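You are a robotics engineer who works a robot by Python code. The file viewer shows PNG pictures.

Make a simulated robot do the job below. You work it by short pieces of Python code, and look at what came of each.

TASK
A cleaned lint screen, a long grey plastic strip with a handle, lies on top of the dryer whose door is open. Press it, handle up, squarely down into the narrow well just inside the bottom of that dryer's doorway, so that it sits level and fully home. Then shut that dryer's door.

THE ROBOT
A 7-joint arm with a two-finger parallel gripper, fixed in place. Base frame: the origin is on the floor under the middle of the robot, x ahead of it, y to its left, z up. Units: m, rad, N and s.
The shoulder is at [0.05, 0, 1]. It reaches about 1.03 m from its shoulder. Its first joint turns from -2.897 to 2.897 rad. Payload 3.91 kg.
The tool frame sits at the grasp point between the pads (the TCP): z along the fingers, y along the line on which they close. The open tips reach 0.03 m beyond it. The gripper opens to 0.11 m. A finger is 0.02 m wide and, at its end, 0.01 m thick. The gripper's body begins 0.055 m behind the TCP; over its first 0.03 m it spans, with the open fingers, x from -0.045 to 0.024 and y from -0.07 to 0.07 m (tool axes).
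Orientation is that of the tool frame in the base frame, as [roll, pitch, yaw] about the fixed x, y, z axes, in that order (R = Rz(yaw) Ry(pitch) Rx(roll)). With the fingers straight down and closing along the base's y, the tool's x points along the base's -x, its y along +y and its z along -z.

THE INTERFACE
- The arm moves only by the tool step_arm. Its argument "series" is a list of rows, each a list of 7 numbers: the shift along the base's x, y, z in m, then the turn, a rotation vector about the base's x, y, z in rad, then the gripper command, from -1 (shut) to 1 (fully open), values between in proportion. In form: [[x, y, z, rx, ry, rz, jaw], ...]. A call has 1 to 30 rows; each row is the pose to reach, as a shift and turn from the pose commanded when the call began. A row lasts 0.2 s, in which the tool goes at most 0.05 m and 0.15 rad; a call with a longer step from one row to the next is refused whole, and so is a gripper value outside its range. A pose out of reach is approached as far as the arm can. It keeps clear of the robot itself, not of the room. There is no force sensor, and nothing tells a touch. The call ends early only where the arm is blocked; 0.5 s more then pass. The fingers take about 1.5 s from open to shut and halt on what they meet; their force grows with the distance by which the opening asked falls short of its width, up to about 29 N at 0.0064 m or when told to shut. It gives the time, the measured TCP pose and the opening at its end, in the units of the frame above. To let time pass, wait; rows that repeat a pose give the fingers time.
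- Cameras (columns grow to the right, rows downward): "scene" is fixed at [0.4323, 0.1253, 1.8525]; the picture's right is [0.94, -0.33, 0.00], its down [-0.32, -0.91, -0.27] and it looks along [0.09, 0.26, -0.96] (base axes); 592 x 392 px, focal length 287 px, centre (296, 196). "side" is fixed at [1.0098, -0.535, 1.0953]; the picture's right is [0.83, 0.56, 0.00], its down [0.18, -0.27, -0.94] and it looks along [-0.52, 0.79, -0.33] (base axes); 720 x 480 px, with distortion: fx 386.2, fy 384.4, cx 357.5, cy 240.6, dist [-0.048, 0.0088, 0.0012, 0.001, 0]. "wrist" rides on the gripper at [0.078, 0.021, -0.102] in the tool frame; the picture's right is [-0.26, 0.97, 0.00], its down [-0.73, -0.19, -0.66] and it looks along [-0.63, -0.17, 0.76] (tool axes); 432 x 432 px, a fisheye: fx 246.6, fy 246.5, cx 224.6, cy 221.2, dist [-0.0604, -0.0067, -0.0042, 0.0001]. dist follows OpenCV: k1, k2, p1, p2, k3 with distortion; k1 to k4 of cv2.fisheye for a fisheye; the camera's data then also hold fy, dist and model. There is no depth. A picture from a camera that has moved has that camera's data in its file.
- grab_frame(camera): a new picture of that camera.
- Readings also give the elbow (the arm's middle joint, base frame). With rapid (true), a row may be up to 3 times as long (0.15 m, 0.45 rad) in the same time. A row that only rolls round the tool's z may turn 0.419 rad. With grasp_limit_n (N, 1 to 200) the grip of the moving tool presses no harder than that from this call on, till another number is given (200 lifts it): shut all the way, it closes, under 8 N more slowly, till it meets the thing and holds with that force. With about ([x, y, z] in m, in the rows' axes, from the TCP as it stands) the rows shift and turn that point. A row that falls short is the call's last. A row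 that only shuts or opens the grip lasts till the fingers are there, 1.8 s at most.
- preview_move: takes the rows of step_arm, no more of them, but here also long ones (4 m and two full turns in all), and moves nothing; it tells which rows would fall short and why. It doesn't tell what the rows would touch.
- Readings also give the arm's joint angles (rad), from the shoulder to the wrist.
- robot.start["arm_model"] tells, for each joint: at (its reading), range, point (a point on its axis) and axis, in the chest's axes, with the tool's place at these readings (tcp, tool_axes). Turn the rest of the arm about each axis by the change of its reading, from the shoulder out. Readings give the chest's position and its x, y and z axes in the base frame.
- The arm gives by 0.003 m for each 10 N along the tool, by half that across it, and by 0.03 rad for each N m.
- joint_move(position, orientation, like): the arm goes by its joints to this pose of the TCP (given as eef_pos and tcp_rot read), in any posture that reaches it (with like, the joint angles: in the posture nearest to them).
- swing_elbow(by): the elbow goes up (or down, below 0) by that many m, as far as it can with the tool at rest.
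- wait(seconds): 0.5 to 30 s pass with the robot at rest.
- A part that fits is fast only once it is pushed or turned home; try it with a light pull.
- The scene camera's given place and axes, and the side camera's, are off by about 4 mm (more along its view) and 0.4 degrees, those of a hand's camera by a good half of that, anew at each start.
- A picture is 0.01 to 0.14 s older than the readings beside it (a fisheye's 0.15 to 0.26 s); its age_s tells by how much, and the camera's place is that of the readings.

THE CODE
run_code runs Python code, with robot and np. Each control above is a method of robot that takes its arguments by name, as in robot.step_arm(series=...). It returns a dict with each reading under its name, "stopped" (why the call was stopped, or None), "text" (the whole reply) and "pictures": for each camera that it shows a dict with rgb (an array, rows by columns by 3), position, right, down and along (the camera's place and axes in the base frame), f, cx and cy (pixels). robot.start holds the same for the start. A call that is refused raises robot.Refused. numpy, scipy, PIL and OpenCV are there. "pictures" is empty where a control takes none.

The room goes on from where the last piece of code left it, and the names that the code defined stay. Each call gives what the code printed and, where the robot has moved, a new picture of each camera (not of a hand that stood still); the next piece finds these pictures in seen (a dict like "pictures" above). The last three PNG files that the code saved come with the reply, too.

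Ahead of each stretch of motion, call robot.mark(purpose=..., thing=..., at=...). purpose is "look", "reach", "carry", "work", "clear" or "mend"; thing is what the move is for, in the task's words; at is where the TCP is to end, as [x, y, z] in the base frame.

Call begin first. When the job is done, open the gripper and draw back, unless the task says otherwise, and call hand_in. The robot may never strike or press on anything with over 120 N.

Request:
begin()

```text
The code runs in /workdir/runs/start0.
clock: 0.0
eef_pos: [0.2964, 0.3067, 1.1923]
tcp_rot: [3.141, 0.0, -3.141]
gripper_width: 0.1101
joint angles: [-0.88, -0.112, 0.014, 1.841, 0.002, 1.412, 0.894]
elbow: [0.0449, -0.0067, 1.4223]
chest position: [0.0014, -0.0005, 0.9998]
chest axes: [[1.0, 0.0, 0.0], [0.0, 1.0, 0.0], [0.0, 0.0, 1.0]]
at 0 s; pictures: scene, wrist, side
```

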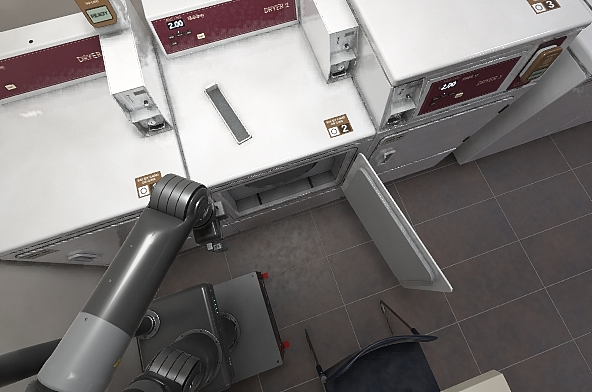

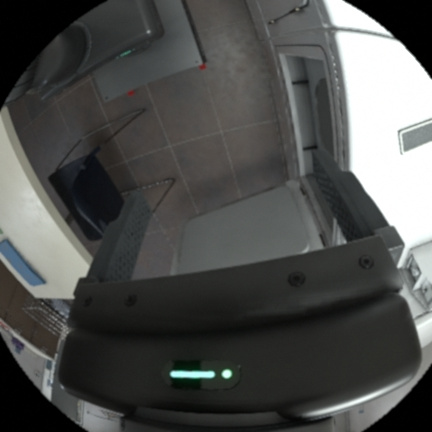

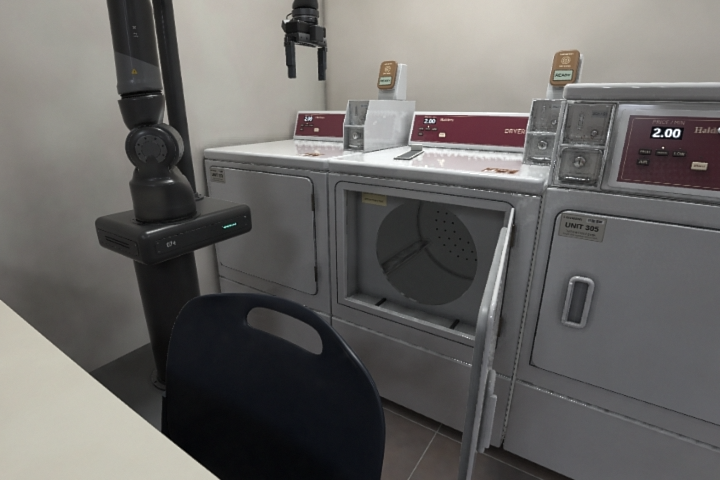

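```python
import numpy as np, cv2
from PIL import Image
s=robot.start
print({k:(v if k not in('pictures','text') else '...') for k,v in s.items()})
for c,p in s['pictures'].items():
    print(c,{k:v for k,v in p.items() if k!='rgb'})
def crop(img,x0,y0,x1,y1,sc,name):
    im=cv2.resize(img[y0:y1,x0:x1],None,fx=sc,fy=sc,interpolation=cv2.INTER_CUBIC)
    Image.fromarray(im).save(name)
P=s['pictures']
crop(P['scene']['rgb'],180,60,300,170,8,'a.png')
crop(P['scene']['rgb'],190,120,470,310,4,'b.png')
crop(P['side']['rgb'],310,120,560,400,4,'c.png')
```

```text
{'stopped': None, 'text': '...', 'clock': 0.0, 'eef_pos': [0.2964, 0.3067, 1.1923], 'tcp_rot': [3.141, 0.0, -3.141], 'gripper_width': 0.1101, 'joint angles': [-0.88, -0.112, 0.014, 1.841, 0.002, 1.412, 0.894], 'elbow': [0.0449, -0.0067, 1.4223], 'chest position': [0.0014, -0.0005, 0.9998], 'chest axes': [[1.0, 0.0, 0.0], [0.0, 1.0, 0.0], [0.0, 0.0, 1.0]], 'pictures': '...', 'arm_model': {'at': [-0.87965, -0.11118, 0.01344, 1.84115, 0.0014, 1.41162, 0.89274], 'range': [[-2.86234, 2.86234], [-1.46608, 2.05949], [-2.56563, 2.56563], [0.03491, 2.56563], [-2.86234, 2.86234], [-2.00713, 2.00713], [-3.00197, 3.00197]], 'point': [[0.05, 0.0, -0.1798], [0.05, 0.0, 0.0002], [0.0411, -0.0108, 0.1255], [0.0449, -0.0053, 0.422], [0.1281, 0.098, 0.4409], [0.2965, 0.3072, 0.3978], [0.2965, 0.3072, 0.3278]], 'axis': [[0.0, 0.0, -1.0], [-0.7705, 0.6374, 0.0], [-0.0708, -0.0856, 0.9938], [-0.779, 0.6271, -0.0015], [0.6193, 0.769, -0.1584], [-0.7788, 0.6273, 0.0], [0.0001, 0.0, -1.0]], 'slides': [False, False, False, False, False, False, False], 'tcp': [0.2966, 0.3072, 0.1928], 'tool_axes': [[-1.0, 0.0, -0.0001], [0.0, 1.0, 0.0], [0.0001, 0.0, -1.0]]}}
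scene {'position': array([0.4323, 0.1253, 1.8525]), 'right': array([ 0.9447, -0.3278,  0.    ]), 'down': array([-0.3154, -0.909 , -0.2726]), 'along': array([ 0.0894,  0.2575, -0.9621]), 'f': 287.2, 'cx': 296.0, 'cy': 196.0, 'age_s': 0.041}
wrist {'position': array([0.2175, 0.3284, 1.2941]), 'right': array([2.573e-01, 9.663e-01, 4.000e-04]), 'down': array([ 0.7294, -0.1945,  0.6559]), 'along': array([ 0.634 , -0.1685, -0.7548]), 'f': 246.6, 'cx': 224.6, 'cy': 221.2, 'fy': 246.5, 'dist': array([-0.0604, -0.0067, -0.0042,  0.0001]), 'model': 'fisheye', 'age_s': 0.231}
side {'position': array([ 1.0098, -0.535 ,  1.0953]), 'right': array([0.8318, 0.5551, 0.    ]), 'down': array([ 0.1834, -0.2748, -0.9439]), 'along': array([-0.5239,  0.7851, -0.3303]), 'f': 386.2, 'cx': 357.5, 'cy': 240.6, 'fy': 384.4, 'dist': array([-0.048 ,  0.0088,  0.0012,  0.001 ,  0.    ]), 'model': 'radial', 'age_s': 0.024}
at 0 s; pictures: a.png, b.png, c.png
```

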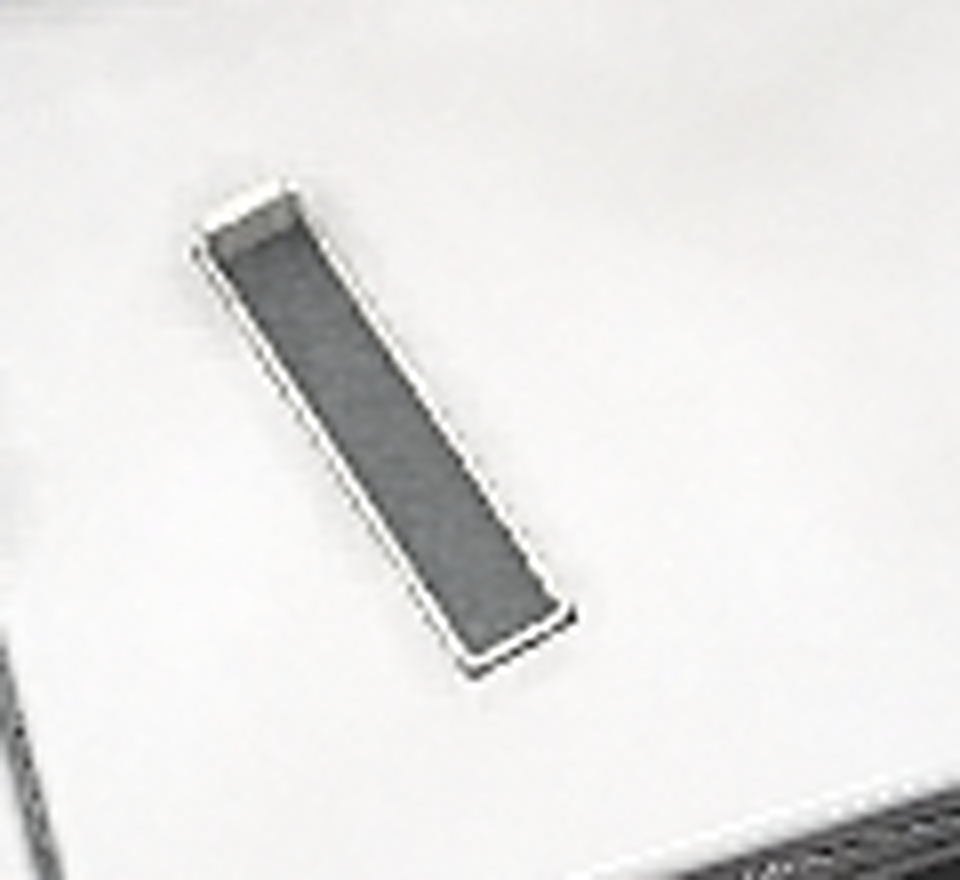

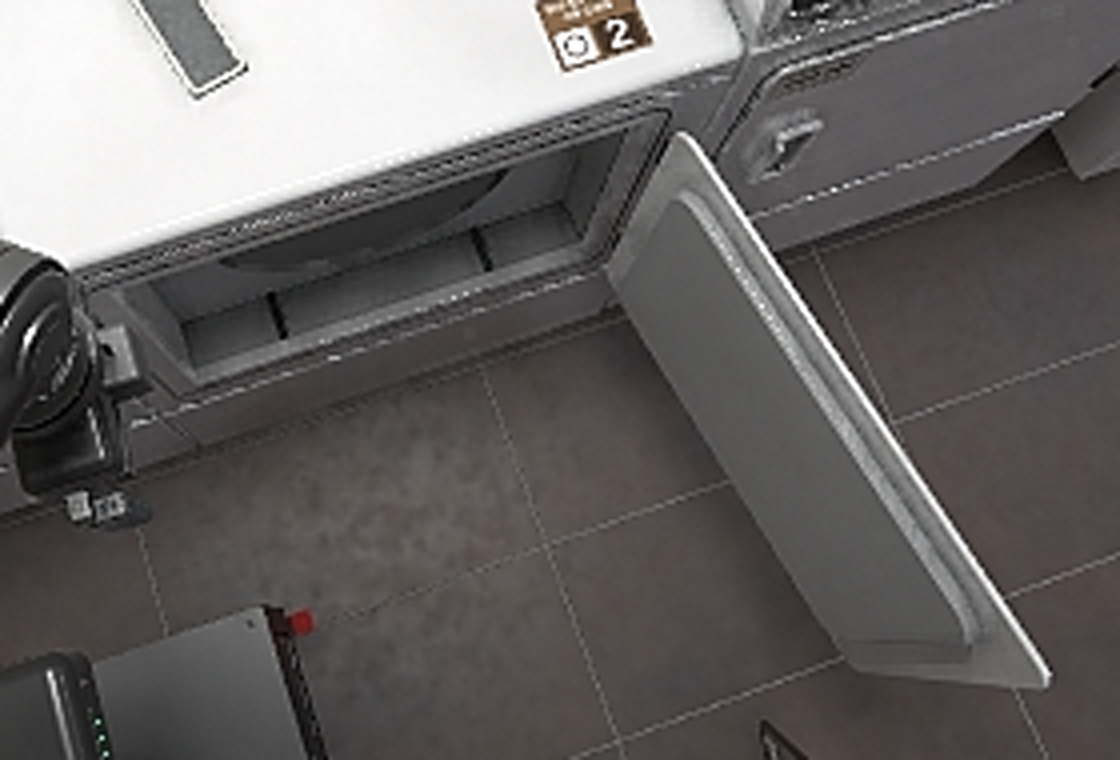

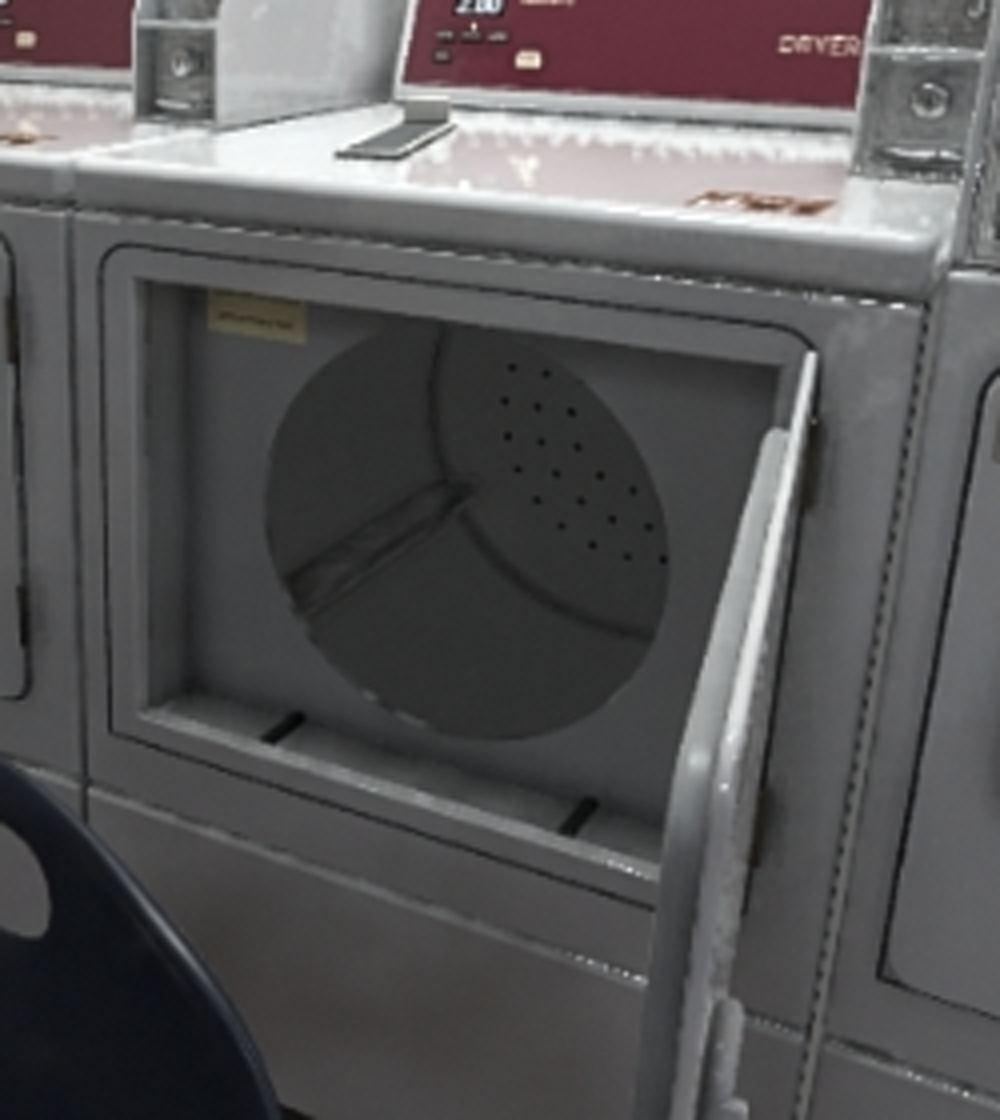

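```python
def ray(p,u,v):
    m=p.get('model')
    if m=='fisheye':
        K=np.array([[p['f'],0,p['cx']],[0,p['fy'],p['cy']],[0,0,1]])
        x,y=(u-p['cx'])/p['f'],(v-p['cy'])/p['fy']
        rd=np.hypot(x,y); th=rd; k=p['dist']
        for i in range(30):
            th=rd/(1+k[0]*th**2+k[1]*th**4+k[2]*th**6+k[3]*th**8)
        d=np.array([np.sin(th)*x/max(rd,1e-9),np.sin(th)*y/max(rd,1e-9),np.cos(th)])
    elif m=='radial':
        K=np.array([[p['f'],0,p['cx']],[0,p['fy'],p['cy']],[0,0,1]])
        x,y=cv2.undistortPoints(np.array([[[u,v]]],float),K,np.array(p['dist']))[0,0]
        d=np.array([x,y,1])
    else:
        d=np.array([(u-p['cx'])/p['f'],(v-p['cy'])/p['f'],1])
    d=d[0]*np.array(p['right'])+d[1]*np.array(p['down'])+d[2]*np.array(p['along'])
    return np.array(p['position']),d/np.linalg.norm(d)
def proj(p,X):
    X=np.atleast_2d(np.array(X,float))-p['position']
    c=np.stack([X@p['right'],X@p['down'],X@p['along']],1)
    m=p.get('model')
    if m=='fisheye':
        r=np.hypot(c[:,0],c[:,1]); th=np.arctan2(r,c[:,2]); k=p['dist']
        rd=th*(1+k[0]*th**2+k[1]*th**4+k[2]*th**6+k[3]*th**8)
        return np.stack([p['cx']+p['f']*rd*c[:,0]/r,p['cy']+p['fy']*rd*c[:,1]/r],1)
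    if m=='radial':
        K=np.array([[p['f'],0,p['cx']],[0,p['fy'],p['cy']],[0,0,1]])
        return cv2.projectPoints(c,np.zeros(3),np.zeros(3),K,np.array(p['dist']))[0][:,0]
    return np.stack([p['cx']+p['f']*c[:,0]/c[:,2],p['cy']+p['f']*c[:,1]/c[:,2]],1)
def tri(*obs):
    A=np.zeros((3,3));b=np.zeros(3)
    for p,u,v in obs:
        o,d=ray(p,u,v);M=np.eye(3)-np.outer(d,d);A+=M;b+=M@o
    X=np.linalg.solve(A,b)
    return X,[np.round(proj(p,X)[0]-[u,v],1) for p,u,v in obs]
def onz(p,u,v,z,ax=2):
    o,d=ray(p,u,v);return o+d*(z-o[ax])/d[ax]
def un(x,y,x0,y0,sc): return (x0+(x+.5)/sc-.5, y0+(y+.5)/sc-.5)
np.set_printoptions(precision=4,suppress=True)
S,D,W=P['scene'],P['side'],P['wrist']
a=lambda x,y:(S,*un(x,y,180,60,8)); b=lambda x,y:(S,*un(x,y,190,120,4)); c=lambda x,y:(D,*un(x,y,310,120,4))
for n,o in dict(nearL=(a(470,672),c(337,156)),nearR=(a(577,612),c(402,158)),tabtopL=(a(200,232),c(404,100)),tabtopR=(a(290,186),c(448,101)),
  m1f=(b(283,338),c(267,741)),m1b=(b(272,293),c(300,715)),m2f=(b(490,270),c(565,834)),m2b=(b(476,229),c(592,801)),
  doorhingetop=(b(682,133),c(812,352)),cornerBL=(b(197,385),c(140,714)),cornerBLback=(b(182,322),c(190,695)),cornerTL=(b(112,290),c(135,279))).items():
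    print(n,*tri(*o))
crop(P['side']['rgb'],380,135,440,170,16,'a.png')
crop(P['wrist']['rgb'],260,40,432,240,5,'b.png')
crop(P['side']['rgb'],330,280,490,350,7,'c.png')
```

```text
nearL [0.3877 0.6188 0.9305] [array([-0.3,  0.3]), array([ 0.5, -0.1])]
nearR [0.441  0.6312 0.9314] [array([-0.2,  0.2]), array([ 0.3, -0.1])]
tabtopL [0.3329 0.8549 0.9564] [array([-0.4,  0.5]), array([ 0.7, -0.2])]
tabtopR [0.3767 0.8634 0.9576] [array([-0.7,  0.8]), array([ 1. , -0.3])]
m1f [0.3792 0.5297 0.4161] [array([ 0.2, -0.2]), array([-0.4,  0. ])]
m1b [0.3814 0.5905 0.4168] [array([-0.1,  0.2]), array([ 0.3, -0.1])]
m2f [0.6618 0.5275 0.418 ] [array([ 0.1, -0.1]), array([-0.2,  0. ])]
m2b [0.6632 0.5863 0.4197] [array([ 0.1, -0. ]), array([-0.1,  0. ])]
doorhingetop [0.8106 0.4739 0.8523] [array([ 0.2, -0.1]), array([-0.3,  0.1])]
cornerBL [0.257  0.5056 0.4184] [array([ 0.1, -0.1]), array([-0.2,  0. ])]
cornerBLback [0.2568 0.5956 0.4002] [array([-0.3,  0.4]), array([ 0.7, -0.1])]
cornerTL [0.2567 0.5085 0.8294] [array([-0.1,  0.1]), array([ 0.1, -0. ])]
at 0 s; pictures: a.png, b.png, c.png
```

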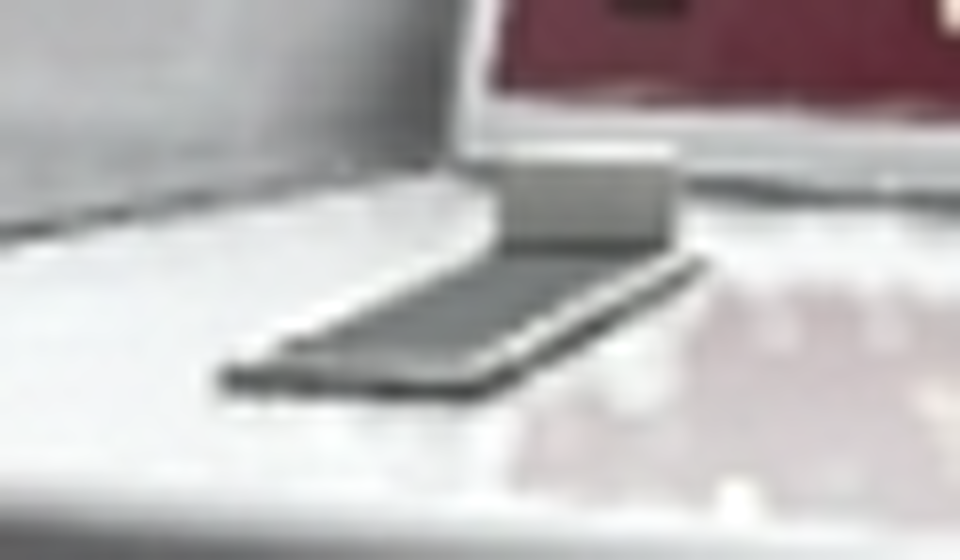

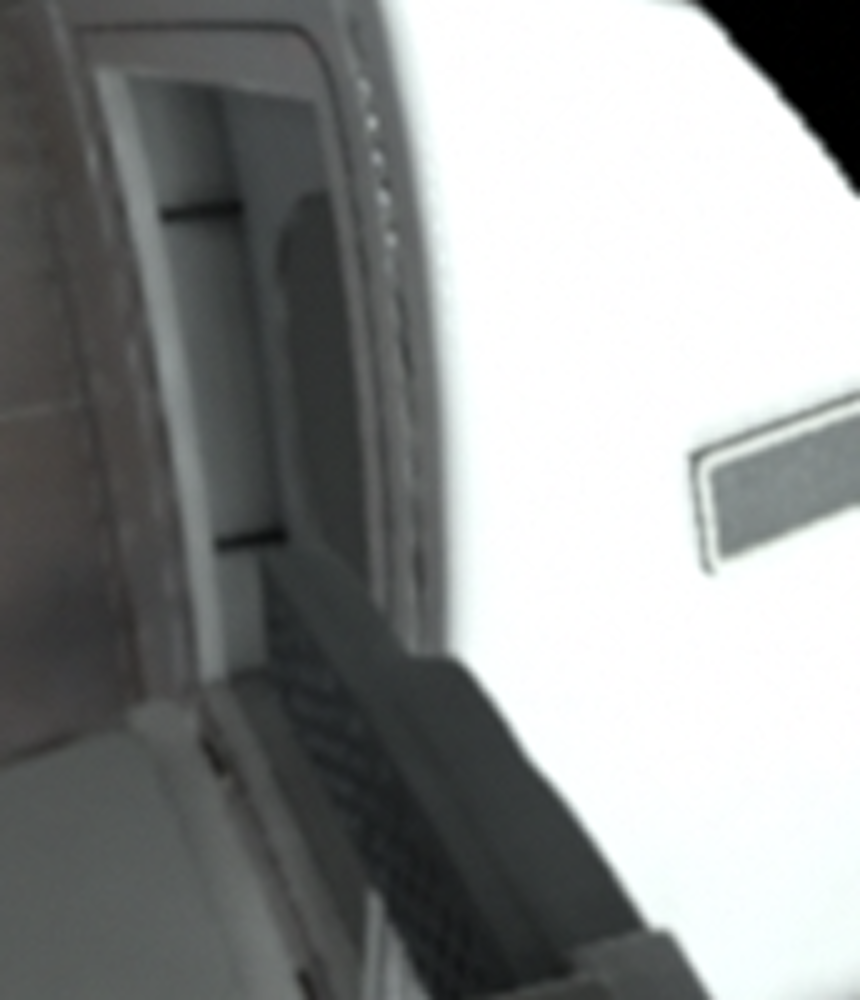

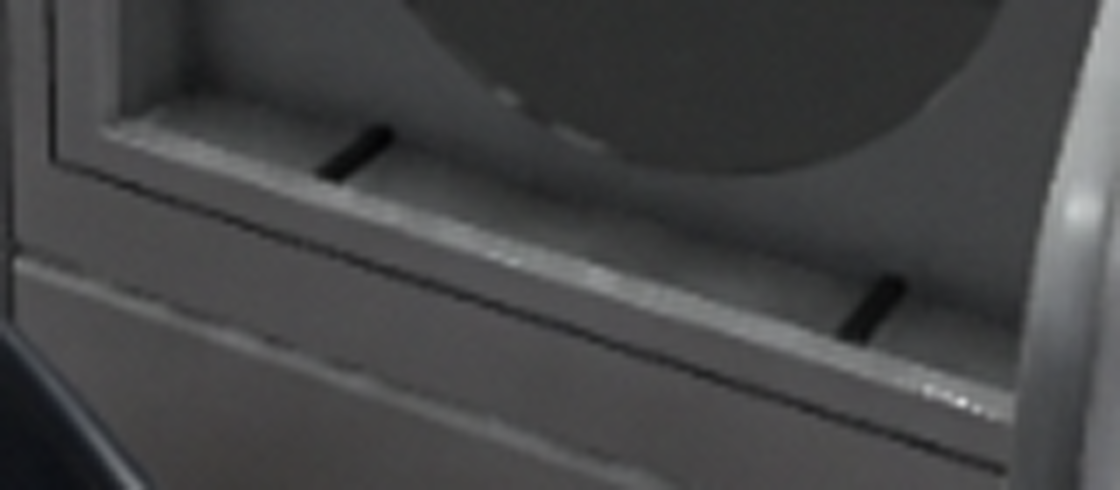

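```python
crop(S['rgb'],80,0,280,160,6,'a.png')
crop(D['rgb'],320,50,450,170,8,'b.png')
crop(D['rgb'],265,0,345,90,10,'c.png')
AM=s['arm_model']
from scipy.spatial.transform import Rotation as Rot
CH=np.array([0,0,0.9998])
def fk(q,full=False):
    R=np.eye(3);t=np.zeros(3);pts=[];axs=[]
    for i in range(7):
        ax=np.array(AM['axis'][i]);ax=ax/np.linalg.norm(ax);p=np.array(AM['point'][i])
        pts.append(R@p+t+CH);axs.append(R@ax)
        Ri=Rot.from_rotvec(ax*(q[i]-AM['at'][i])).as_matrix()
        t=R@(p-Ri@p)+t;R=R@Ri
    X=R@np.array(AM['tcp'])+t+CH; RR=R@np.array(AM['tool_axes']).T
    return (X,RR,np.array(pts),np.array(axs)) if full else (X,RR)
for q4 in [0.035,0.1,0.2,0.3,0.4,0.6,0.8]:
    q=np.array(AM['at']);q[3]=q4
    X,R,pts,axs=fk(q,True);print(q4,np.linalg.norm(pts[5]-pts[1]))
print(fk(np.zeros(7),True))
```

```text
0.035 0.8212307265338404
0.1 0.822905098381036
0.2 0.8237846253891752
0.3 0.8226063267923375
0.4 0.8193731529259454
0.6 0.8067796876228939
0.8 0.7861302945415768
(array([0.0497, 0.    , 2.025 ]), array([[ 1.    , -0.0001, -0.0001],
       [ 0.0001,  1.    , -0.0001],
       [ 0.0001,  0.0001,  1.    ]]), array([[ 0.05  ,  0.    ,  0.82  ],
       [ 0.05  ,  0.    ,  1.    ],
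       [ 0.05  , -0.    ,  1.1261],
       [ 0.0895,  0.    ,  1.42  ],
       [ 0.0498, -0.    ,  1.548 ],
       [ 0.0498,  0.    ,  1.82  ],
       [ 0.0498,  0.    ,  1.89  ]]), array([[ 0.    ,  0.    , -1.    ],
       [-0.    ,  1.    ,  0.    ],
       [-0.0001, -0.    ,  1.    ],
       [-0.    ,  1.    , -0.    ],
       [-0.0001,  0.0001,  1.    ],
       [-0.0001,  1.    ,  0.    ],
       [-0.0001, -0.0001,  1.    ]]))
at 0 s; pictures: a.png, b.png, c.png
```

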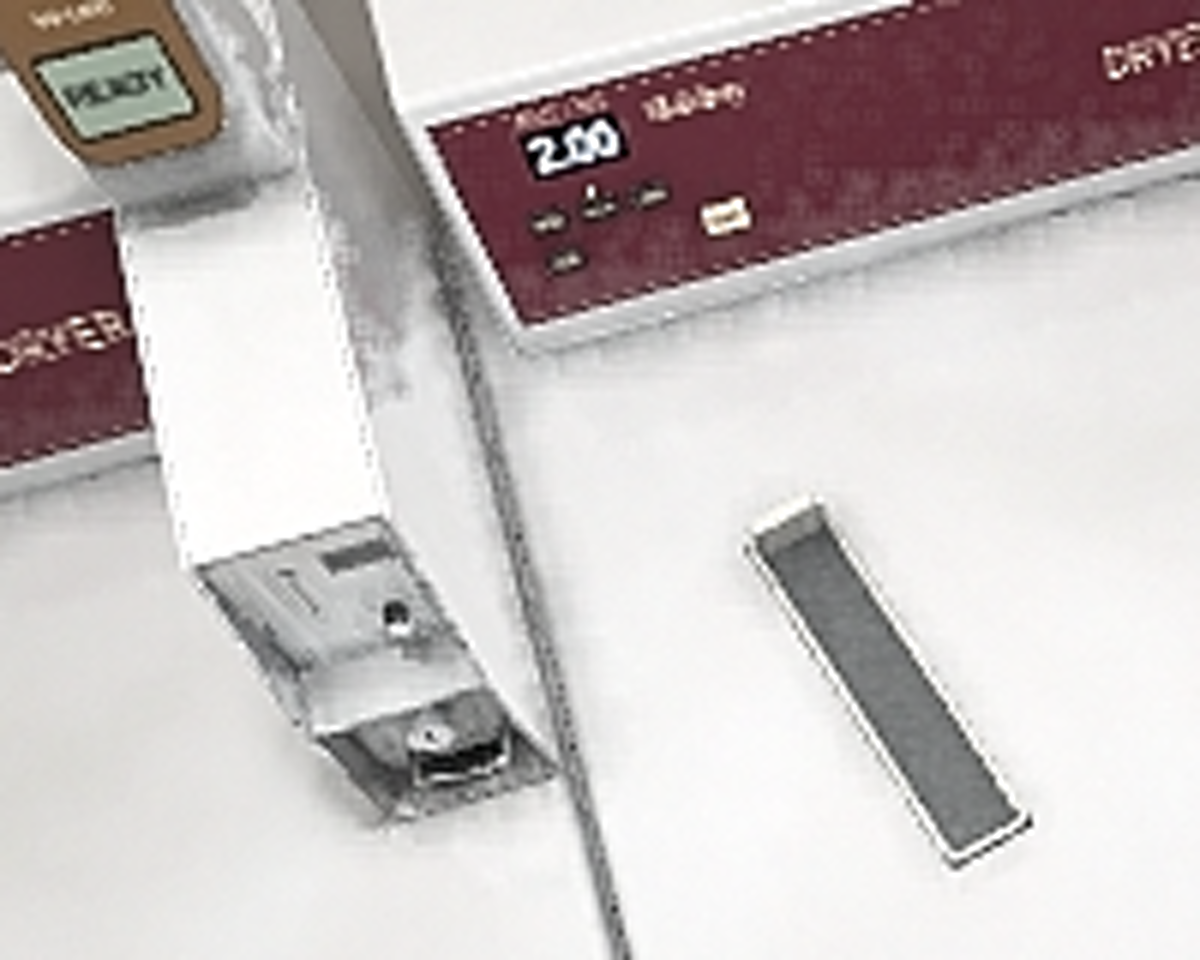

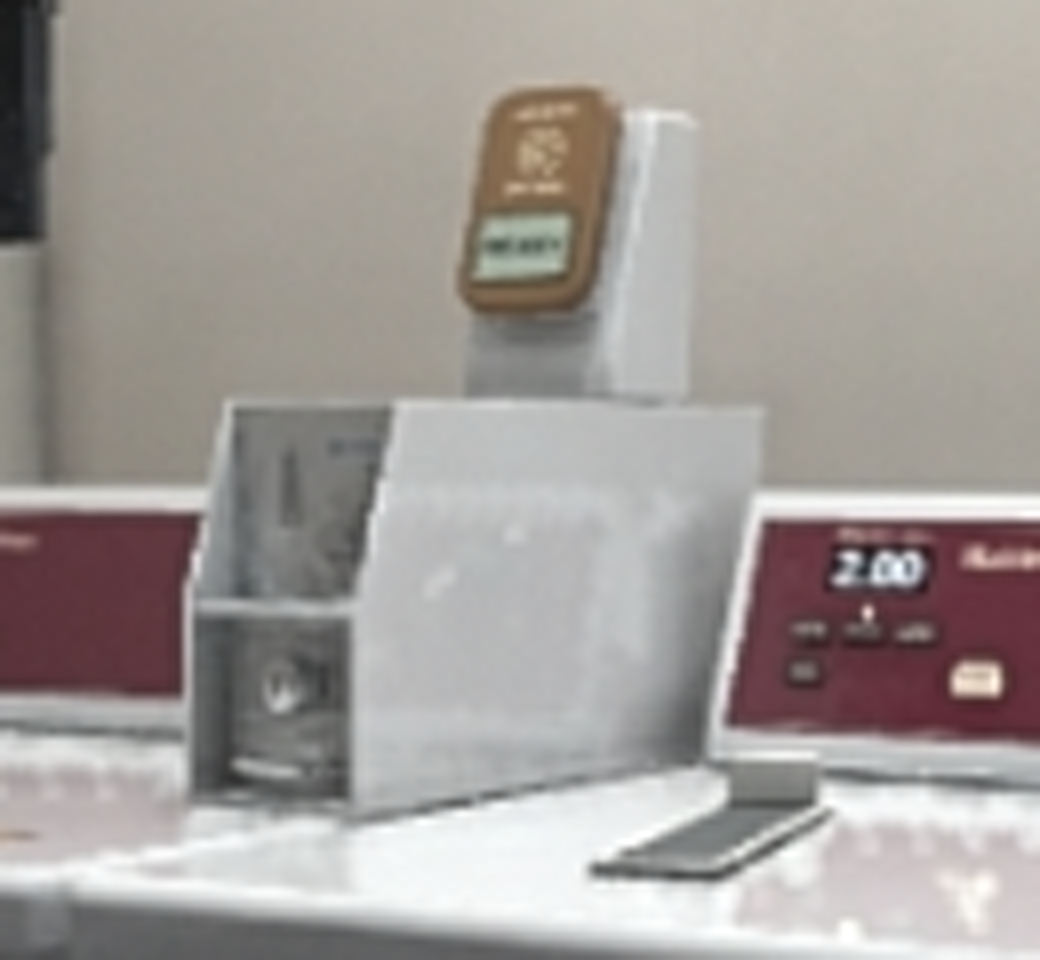

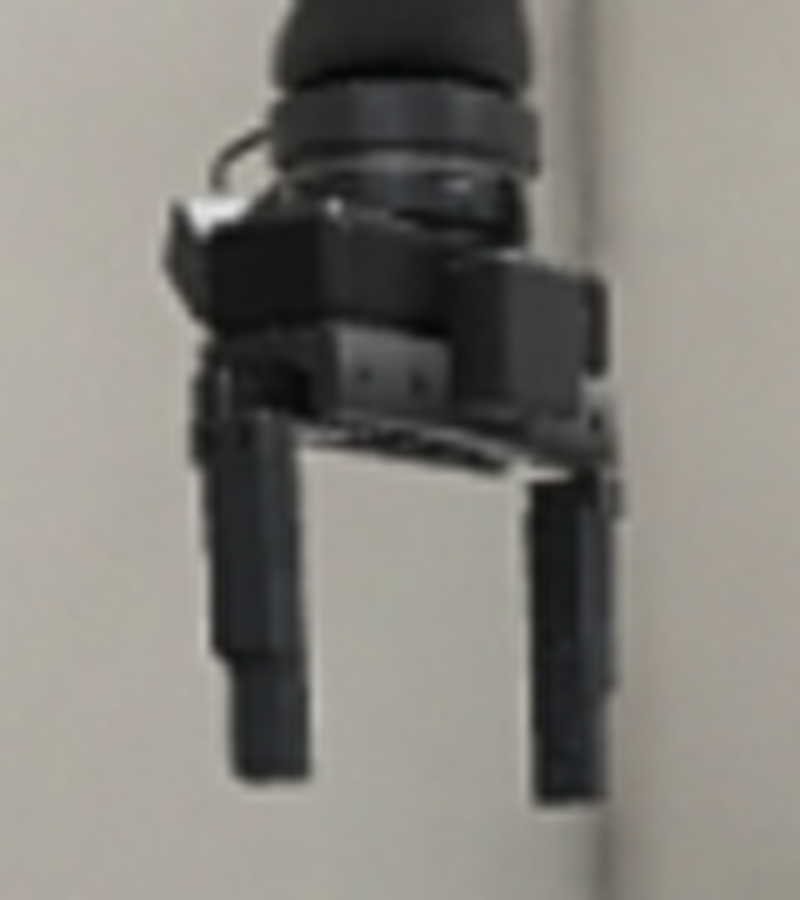

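```python
a2=lambda x,y:(S,*un(x,y,80,0,6)); d2=lambda x,y:(D,*un(x,y,320,50,8))
for n,o in dict(boxTL=(a2(190,570),d2(226,402)),boxTR=(a2(385,514),d2(395,402)),boxBR=(a2(560,775),d2(352,820)),boxBL=(a2(385,825),d2(190,805)),
   panelBL=(a2(528,330),d2(725,722)),nearL=(a2(955,866),d2(590,872)),nearR=(a2(1033,820),d2(722,877)),tabTL=(a2(752,532),d2(728,760)),tabTR=(a2(822,504),d2(818,762)),
   tabBL=(a2(768,556),d2(729,803)),tabBR=(a2(826,531),d2(817,806))).items():
    print(n,*tri(*o))
for z in (0.925,0.93):
  print('farL',onz(*a2(745,548),z),'farR',onz(*d2(835,812),z))
print('door free top',onz(*b(1048,682),0.852),'door hinge top',onz(*b(682,133),0.852))
for z in (0.36,0.38,0.40): print('door bot', onz(*b(850,668),z),onz(*b(607,268),z))
crop(D['rgb'],430,180,620,480,4,'a.png')
crop(S['rgb'],280,250,592,392,4,'b.png')
crop(S['rgb'],0,160,300,392,4,'c.png')
```

```text
boxTL [0.0864 0.7871 1.1233] [array([-0.9,  1.1]), array([ 1.1, -0.2])]
boxTR [0.1828 0.7889 1.1224] [array([-0.7,  0.9]), array([ 0.9, -0.2])]
boxBR [0.1816 0.7528 0.9274] [array([-0.4,  0.5]), array([ 0.6, -0.1])]
boxBL [0.0789 0.7558 0.928 ] [array([ 0.1, -0.1]), array([-0.1, -0. ])]
panelBL [0.2381 1.0432 0.9583] [array([-0.5,  0.6]), array([ 0.6, -0.2])]
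nearL [0.3881 0.6161 0.9313] [array([-0.4,  0.5]), array([ 0.8, -0.2])]
nearR [0.4408 0.6303 0.9313] [array([-0.2,  0.3]), array([ 0.4, -0.1])]
tabTL [0.3337 0.8547 0.9569] [array([-0.6,  0.7]), array([ 0.9, -0.3])]
tabTR [0.3789 0.8591 0.9581] [array([-0.6,  0.7]), array([ 0.9, -0.3])]
tabBL [0.3367 0.8513 0.9367] [array([-0.6,  0.7]), array([ 0.9, -0.3])]
tabBR [0.3771 0.8588 0.9365] [array([-0.1,  0.2]), array([ 0.2, -0.1])]
farL [0.3262 0.8732 0.925 ] farR [0.3511 0.9363 0.925 ]
farL [0.3268 0.8692 0.93  ] farR [0.3704 0.8931 0.93  ]
door free top [ 0.9061 -0.0822  0.852 ] door hinge top [0.8099 0.4737 0.852 ]
door bot [ 0.915 -0.089  0.36 ] [0.8221 0.4939 0.36  ]
door bot [ 0.9085 -0.0861  0.38  ] [0.8169 0.4889 0.38  ]
door bot [ 0.902  -0.0832  0.4   ] [0.8117 0.484  0.4   ]
at 0 s; pictures: a.png, b.png, c.png
```

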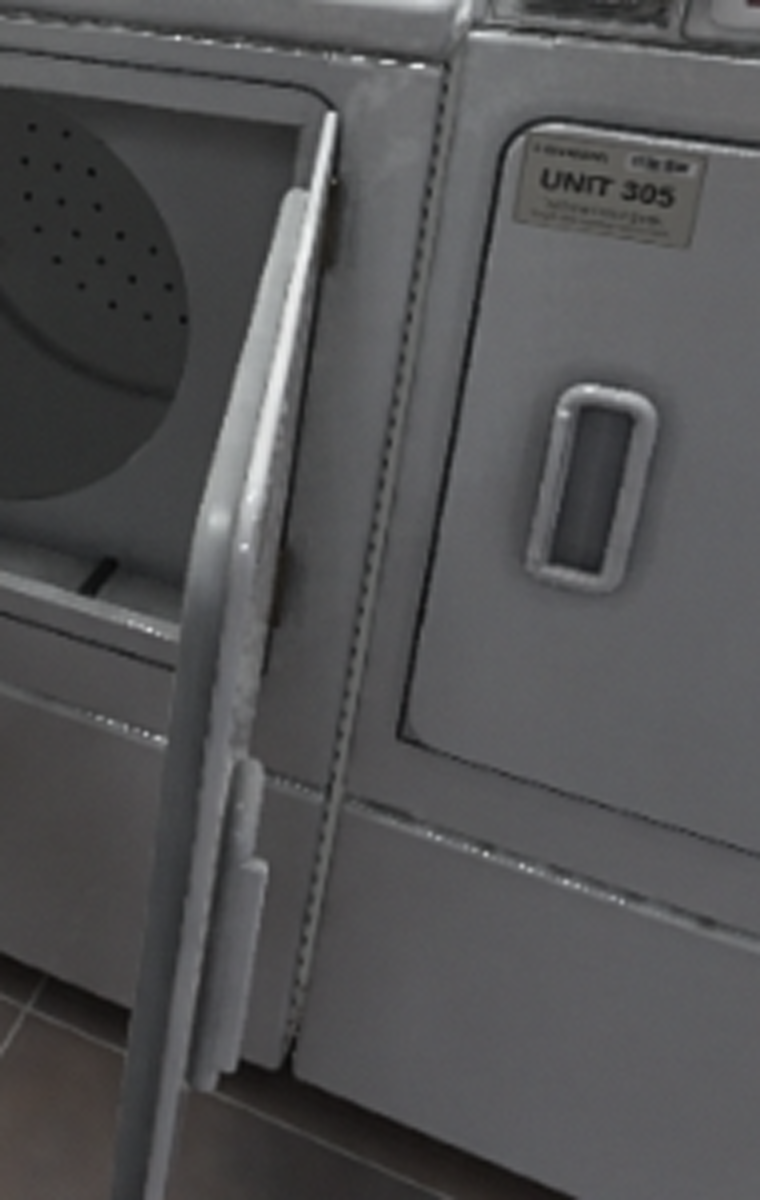

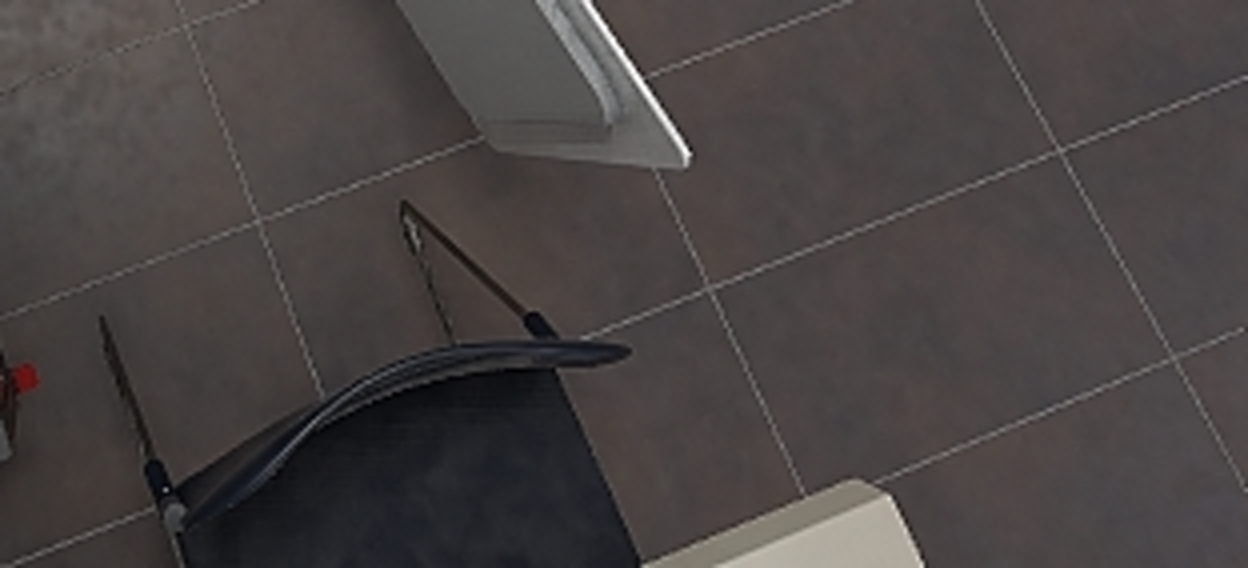

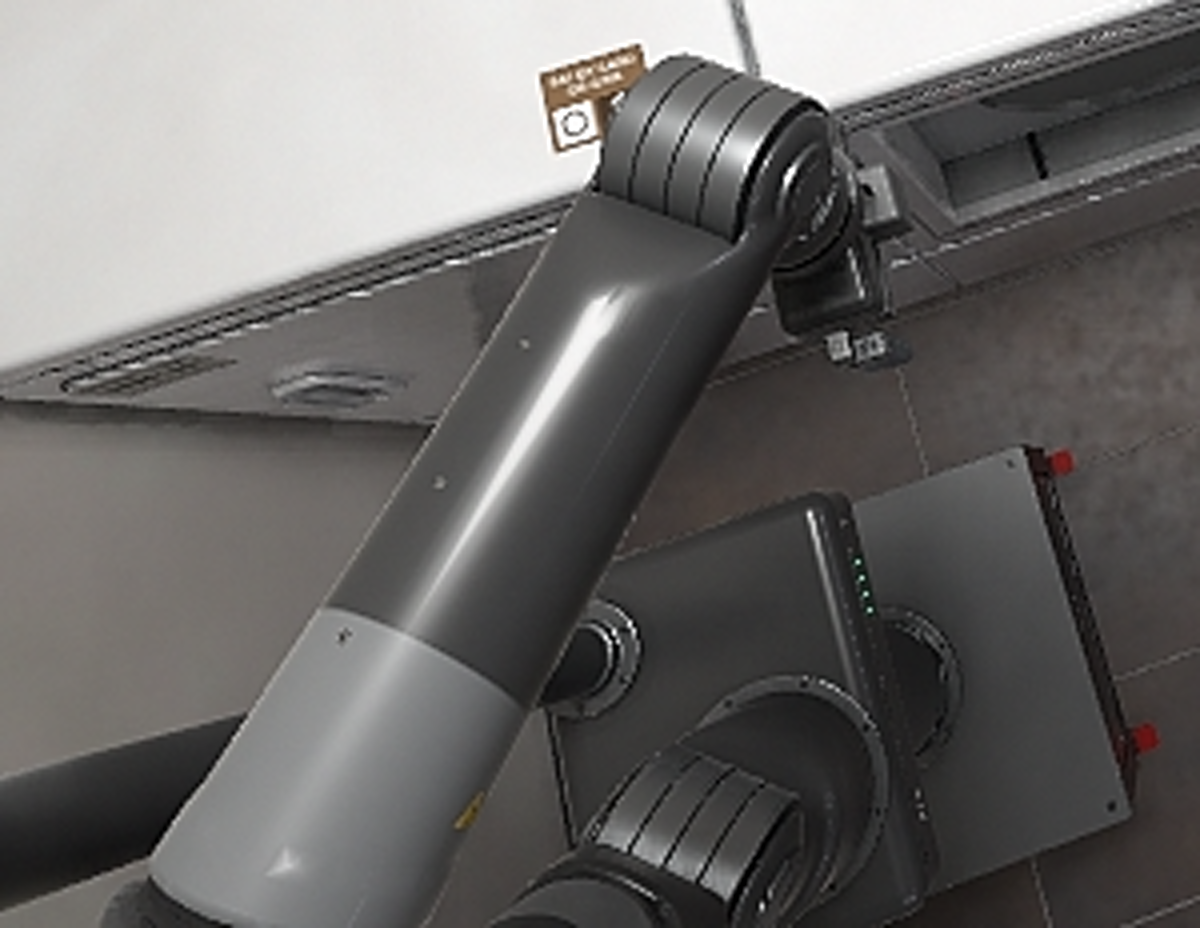

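```python
from scipy.spatial.transform import Slerp
from scipy.interpolate import CubicSpline, PchipInterpolator
def Rtool(phi,t):
    phi,t=np.radians([phi,t]);h=np.array([np.cos(phi),np.sin(phi),0]);up=np.array([0,0,1.])
    z=np.sin(t)*h-np.cos(t)*up;x=-np.cos(t)*h-np.sin(t)*up
    return np.stack([x,np.cross(z,x),z],1)
def rpy2R(r): return Rot.from_euler('xyz',r).as_matrix()
jaw=lambda w:2*w/0.11-1
cmd=dict(p=np.array(s['eef_pos']),R=rpy2R(s['tcp_rot']),j=1.0)
def rows_of(poses):
    return [[*(p-cmd['p']),*Rot.from_matrix(R@cmd['R'].T).as_rotvec(),float(np.clip(j,-1,1))] for p,R,j in poses]
def path(wps,v=0.04,w=0.12,n=None,ease=True):
    # wps: list of (p,R,j); smooth curve from the commanded pose through them
    W_=[(cmd['p'],cmd['R'],cmd['j'])]+list(wps)
    ps=np.array([x[0] for x in W_]);Rs=Rot.from_matrix(np.array([x[1] for x in W_]));js=np.array([x[2] for x in W_])
    d=[max(np.linalg.norm(ps[i+1]-ps[i])/v,(Rs[i+1]*Rs[i].inv()).magnitude()/w,1e-3) for i in range(len(ps)-1)]
    T=np.r_[0,np.cumsum(d)]
    from scipy.spatial.transform import RotationSpline
    fp=PchipInterpolator(T,ps) if len(T)>2 else (lambda t:ps[0]+(ps[1]-ps[0])*t/T[-1])
    fr=Slerp(T,Rs)
    N=n or int(np.ceil(T[-1]))+(2 if ease else 0)
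    while True:
        k=np.arange(N)+.5
        sp=np.minimum(1,np.minimum(k/2,(N-k)/2)) if ease else np.ones(N)
        ts=np.clip(np.cumsum(sp)/sp.sum()*T[-1],0,T[-1])
        out=[(np.array(fp(t)),fr(t).as_matrix(),np.interp(t,T,js)) for t in ts]
        pp=[W_[0]]+out
        if all(np.linalg.norm(pp[i+1][0]-pp[i][0])<0.0495 and Rot.from_matrix(pp[i+1][1]@pp[i][1].T).magnitude()<0.148 for i in range(N)): return out
        N+=1
def show(r):
    print({k:r[k] for k in ('stopped','clock','eef_pos','tcp_rot','gripper_width','joint angles','elbow') if k in r})
def go(poses,**kw):
    global last
    for i in range(0,len(poses),30):
        ch=poses[i:i+30]
        last=robot.step_arm(series=[[float(x) for x in r] for r in rows_of(ch)],**kw)
        if last['stopped']:
            print('STOPPED',last['text']);return last
        cmd.update(p=ch[-1][0].copy(),R=ch[-1][1].copy(),j=ch[-1][2])
    show(last)
    print('err',np.array(last['eef_pos'])-cmd['p'],Rot.from_matrix(rpy2R(last['tcp_rot'])@cmd['R'].T).as_rotvec())
    return last
def pv(poses):
    r=robot.preview_move(series=[[float(x) for x in r] for r in rows_of(poses)]);print(r['text'])
Rg=Rtool(47,36)
tab=np.array([0.356,0.861,0.947])
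G=tab-0.022*Rg[:,2]+[0,0,0.002]
pre=G+[0,-0.05,0.07]
print(G,pre,np.linalg.norm(G-0.205*Rg[:,2]-[0.05,0,1]))
pa=path([(pre,Rg,jaw(0.07))])
print(len(pa));pv(pa+[(G+[0,-0.01,0.035],Rg,0.27),(G,Rg,0.27)])
```

```text
[0.3472 0.8515 0.9668] [0.3472 0.8015 1.0368] 0.8041316208189981
16
every row is in reach
at 0 s; pictures: scene, wrist, side
```

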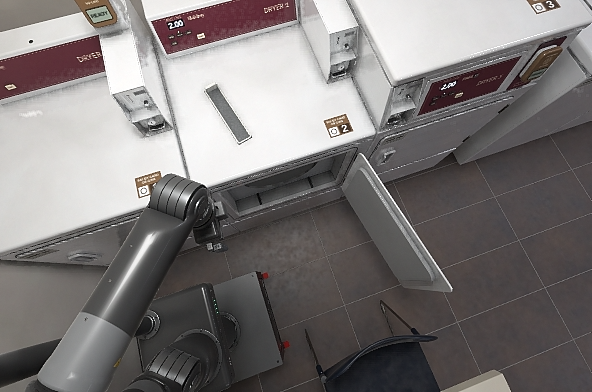

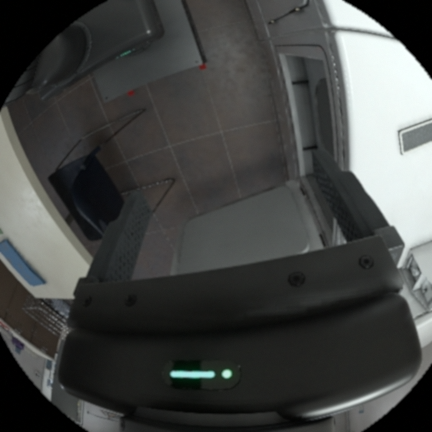

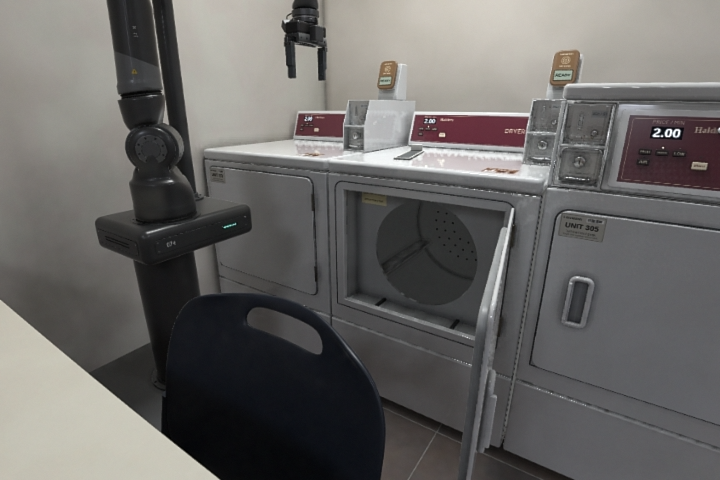

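```python
robot.mark(purpose='reach',thing='lint screen handle',at=G.tolist())
r=go(pa)
W1=robot.grab_frame(camera='wrist')['pictures']['wrist']
print({k:v for k,v in W1.items() if k!='rgb'})
crop(W1['rgb'],0,0,432,432,2.5,'a.png')
```

```text
{'stopped': None, 'clock': 4.0, 'eef_pos': [0.3471, 0.8022, 1.0347], 'tcp_rot': [-3.141, 0.629, -2.319], 'gripper_width': 0.0753, 'joint angles': [-1.201, 0.871, 0.175, 0.904, -0.532, 0.852, 0.702], 'elbow': [0.1711, 0.3266, 1.2404]}
err [-0.0001  0.0007 -0.0021] [ 0.0002 -0.0008  0.0019]
{'position': array([0.2471, 0.7267, 1.072 ]), 'right': array([-0.568 ,  0.809 ,  0.1508]), 'down': array([0.2815, 0.0189, 0.9593]), 'along': array([ 0.7733,  0.5874, -0.2385]), 'f': 246.6, 'cx': 224.6, 'cy': 221.2, 'fy': 246.5, 'dist': array([-0.0604, -0.0067, -0.0042,  0.0001]), 'model': 'fisheye', 'age_s': 0.216}
at 4 s; pictures: scene, wrist, side, a.png
```

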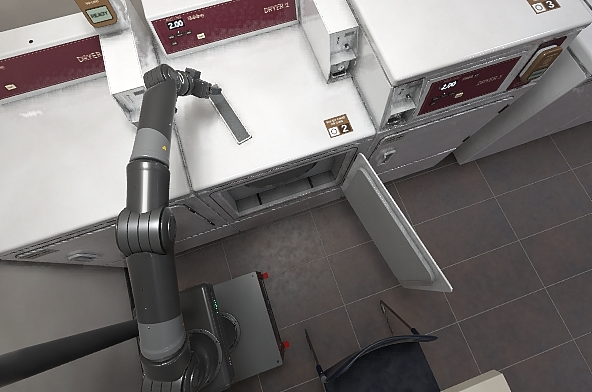

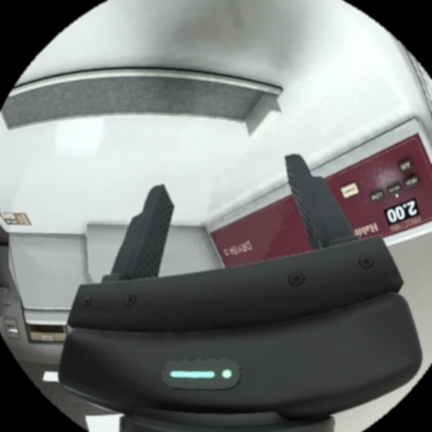

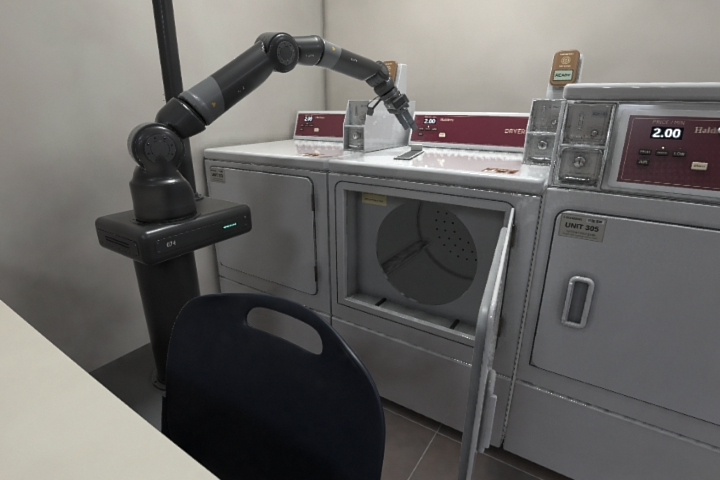

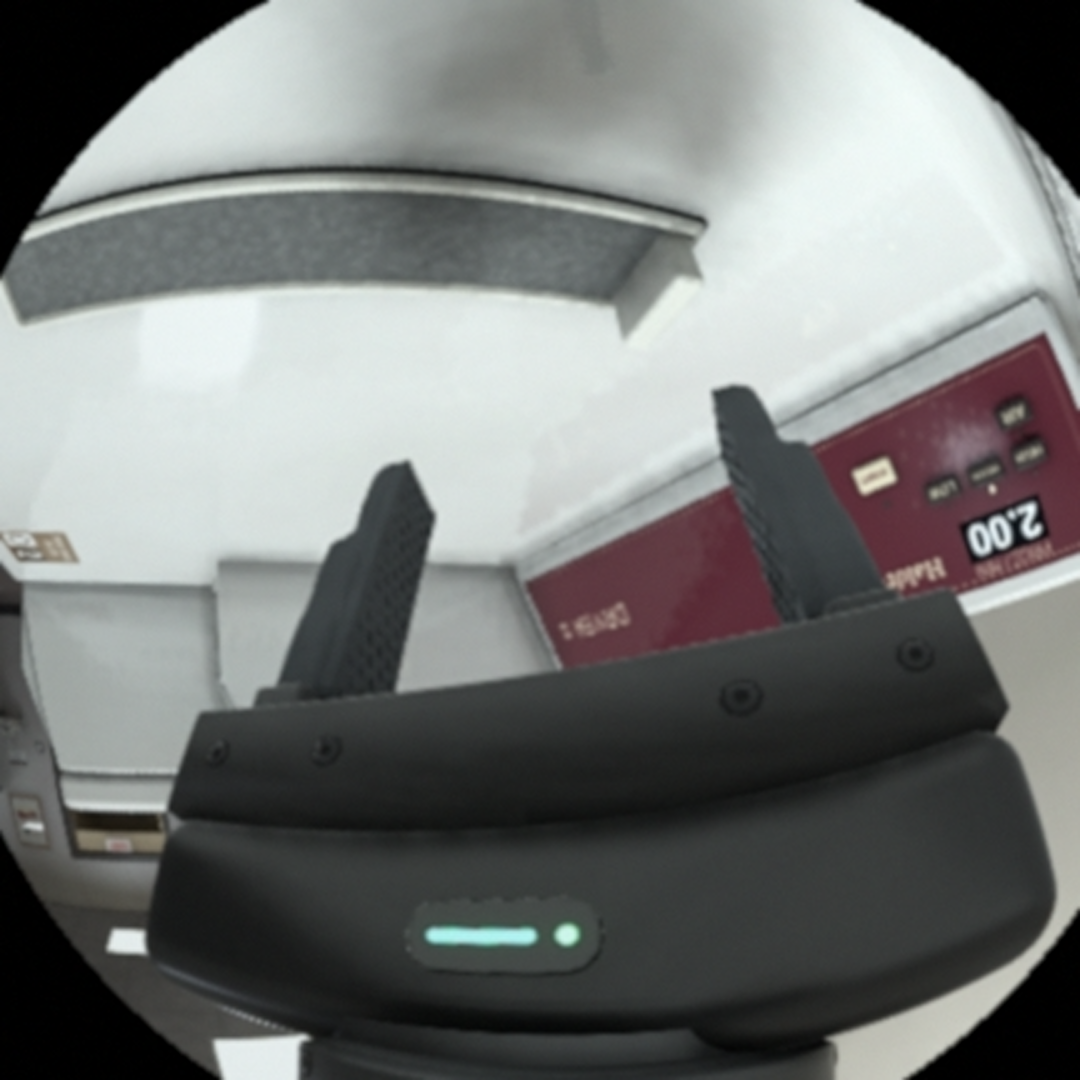

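```python
S1,D1=seen['scene'],seen['side']
crop(W1['rgb'],220,70,310,150,12,'a.png')
crop(W1['rgb'],0,55,150,145,7,'b.png')
crop(D1['rgb'],330,40,450,170,8,'c.png')
```

```text
at 4 s; pictures: a.png, b.png, c.png
```

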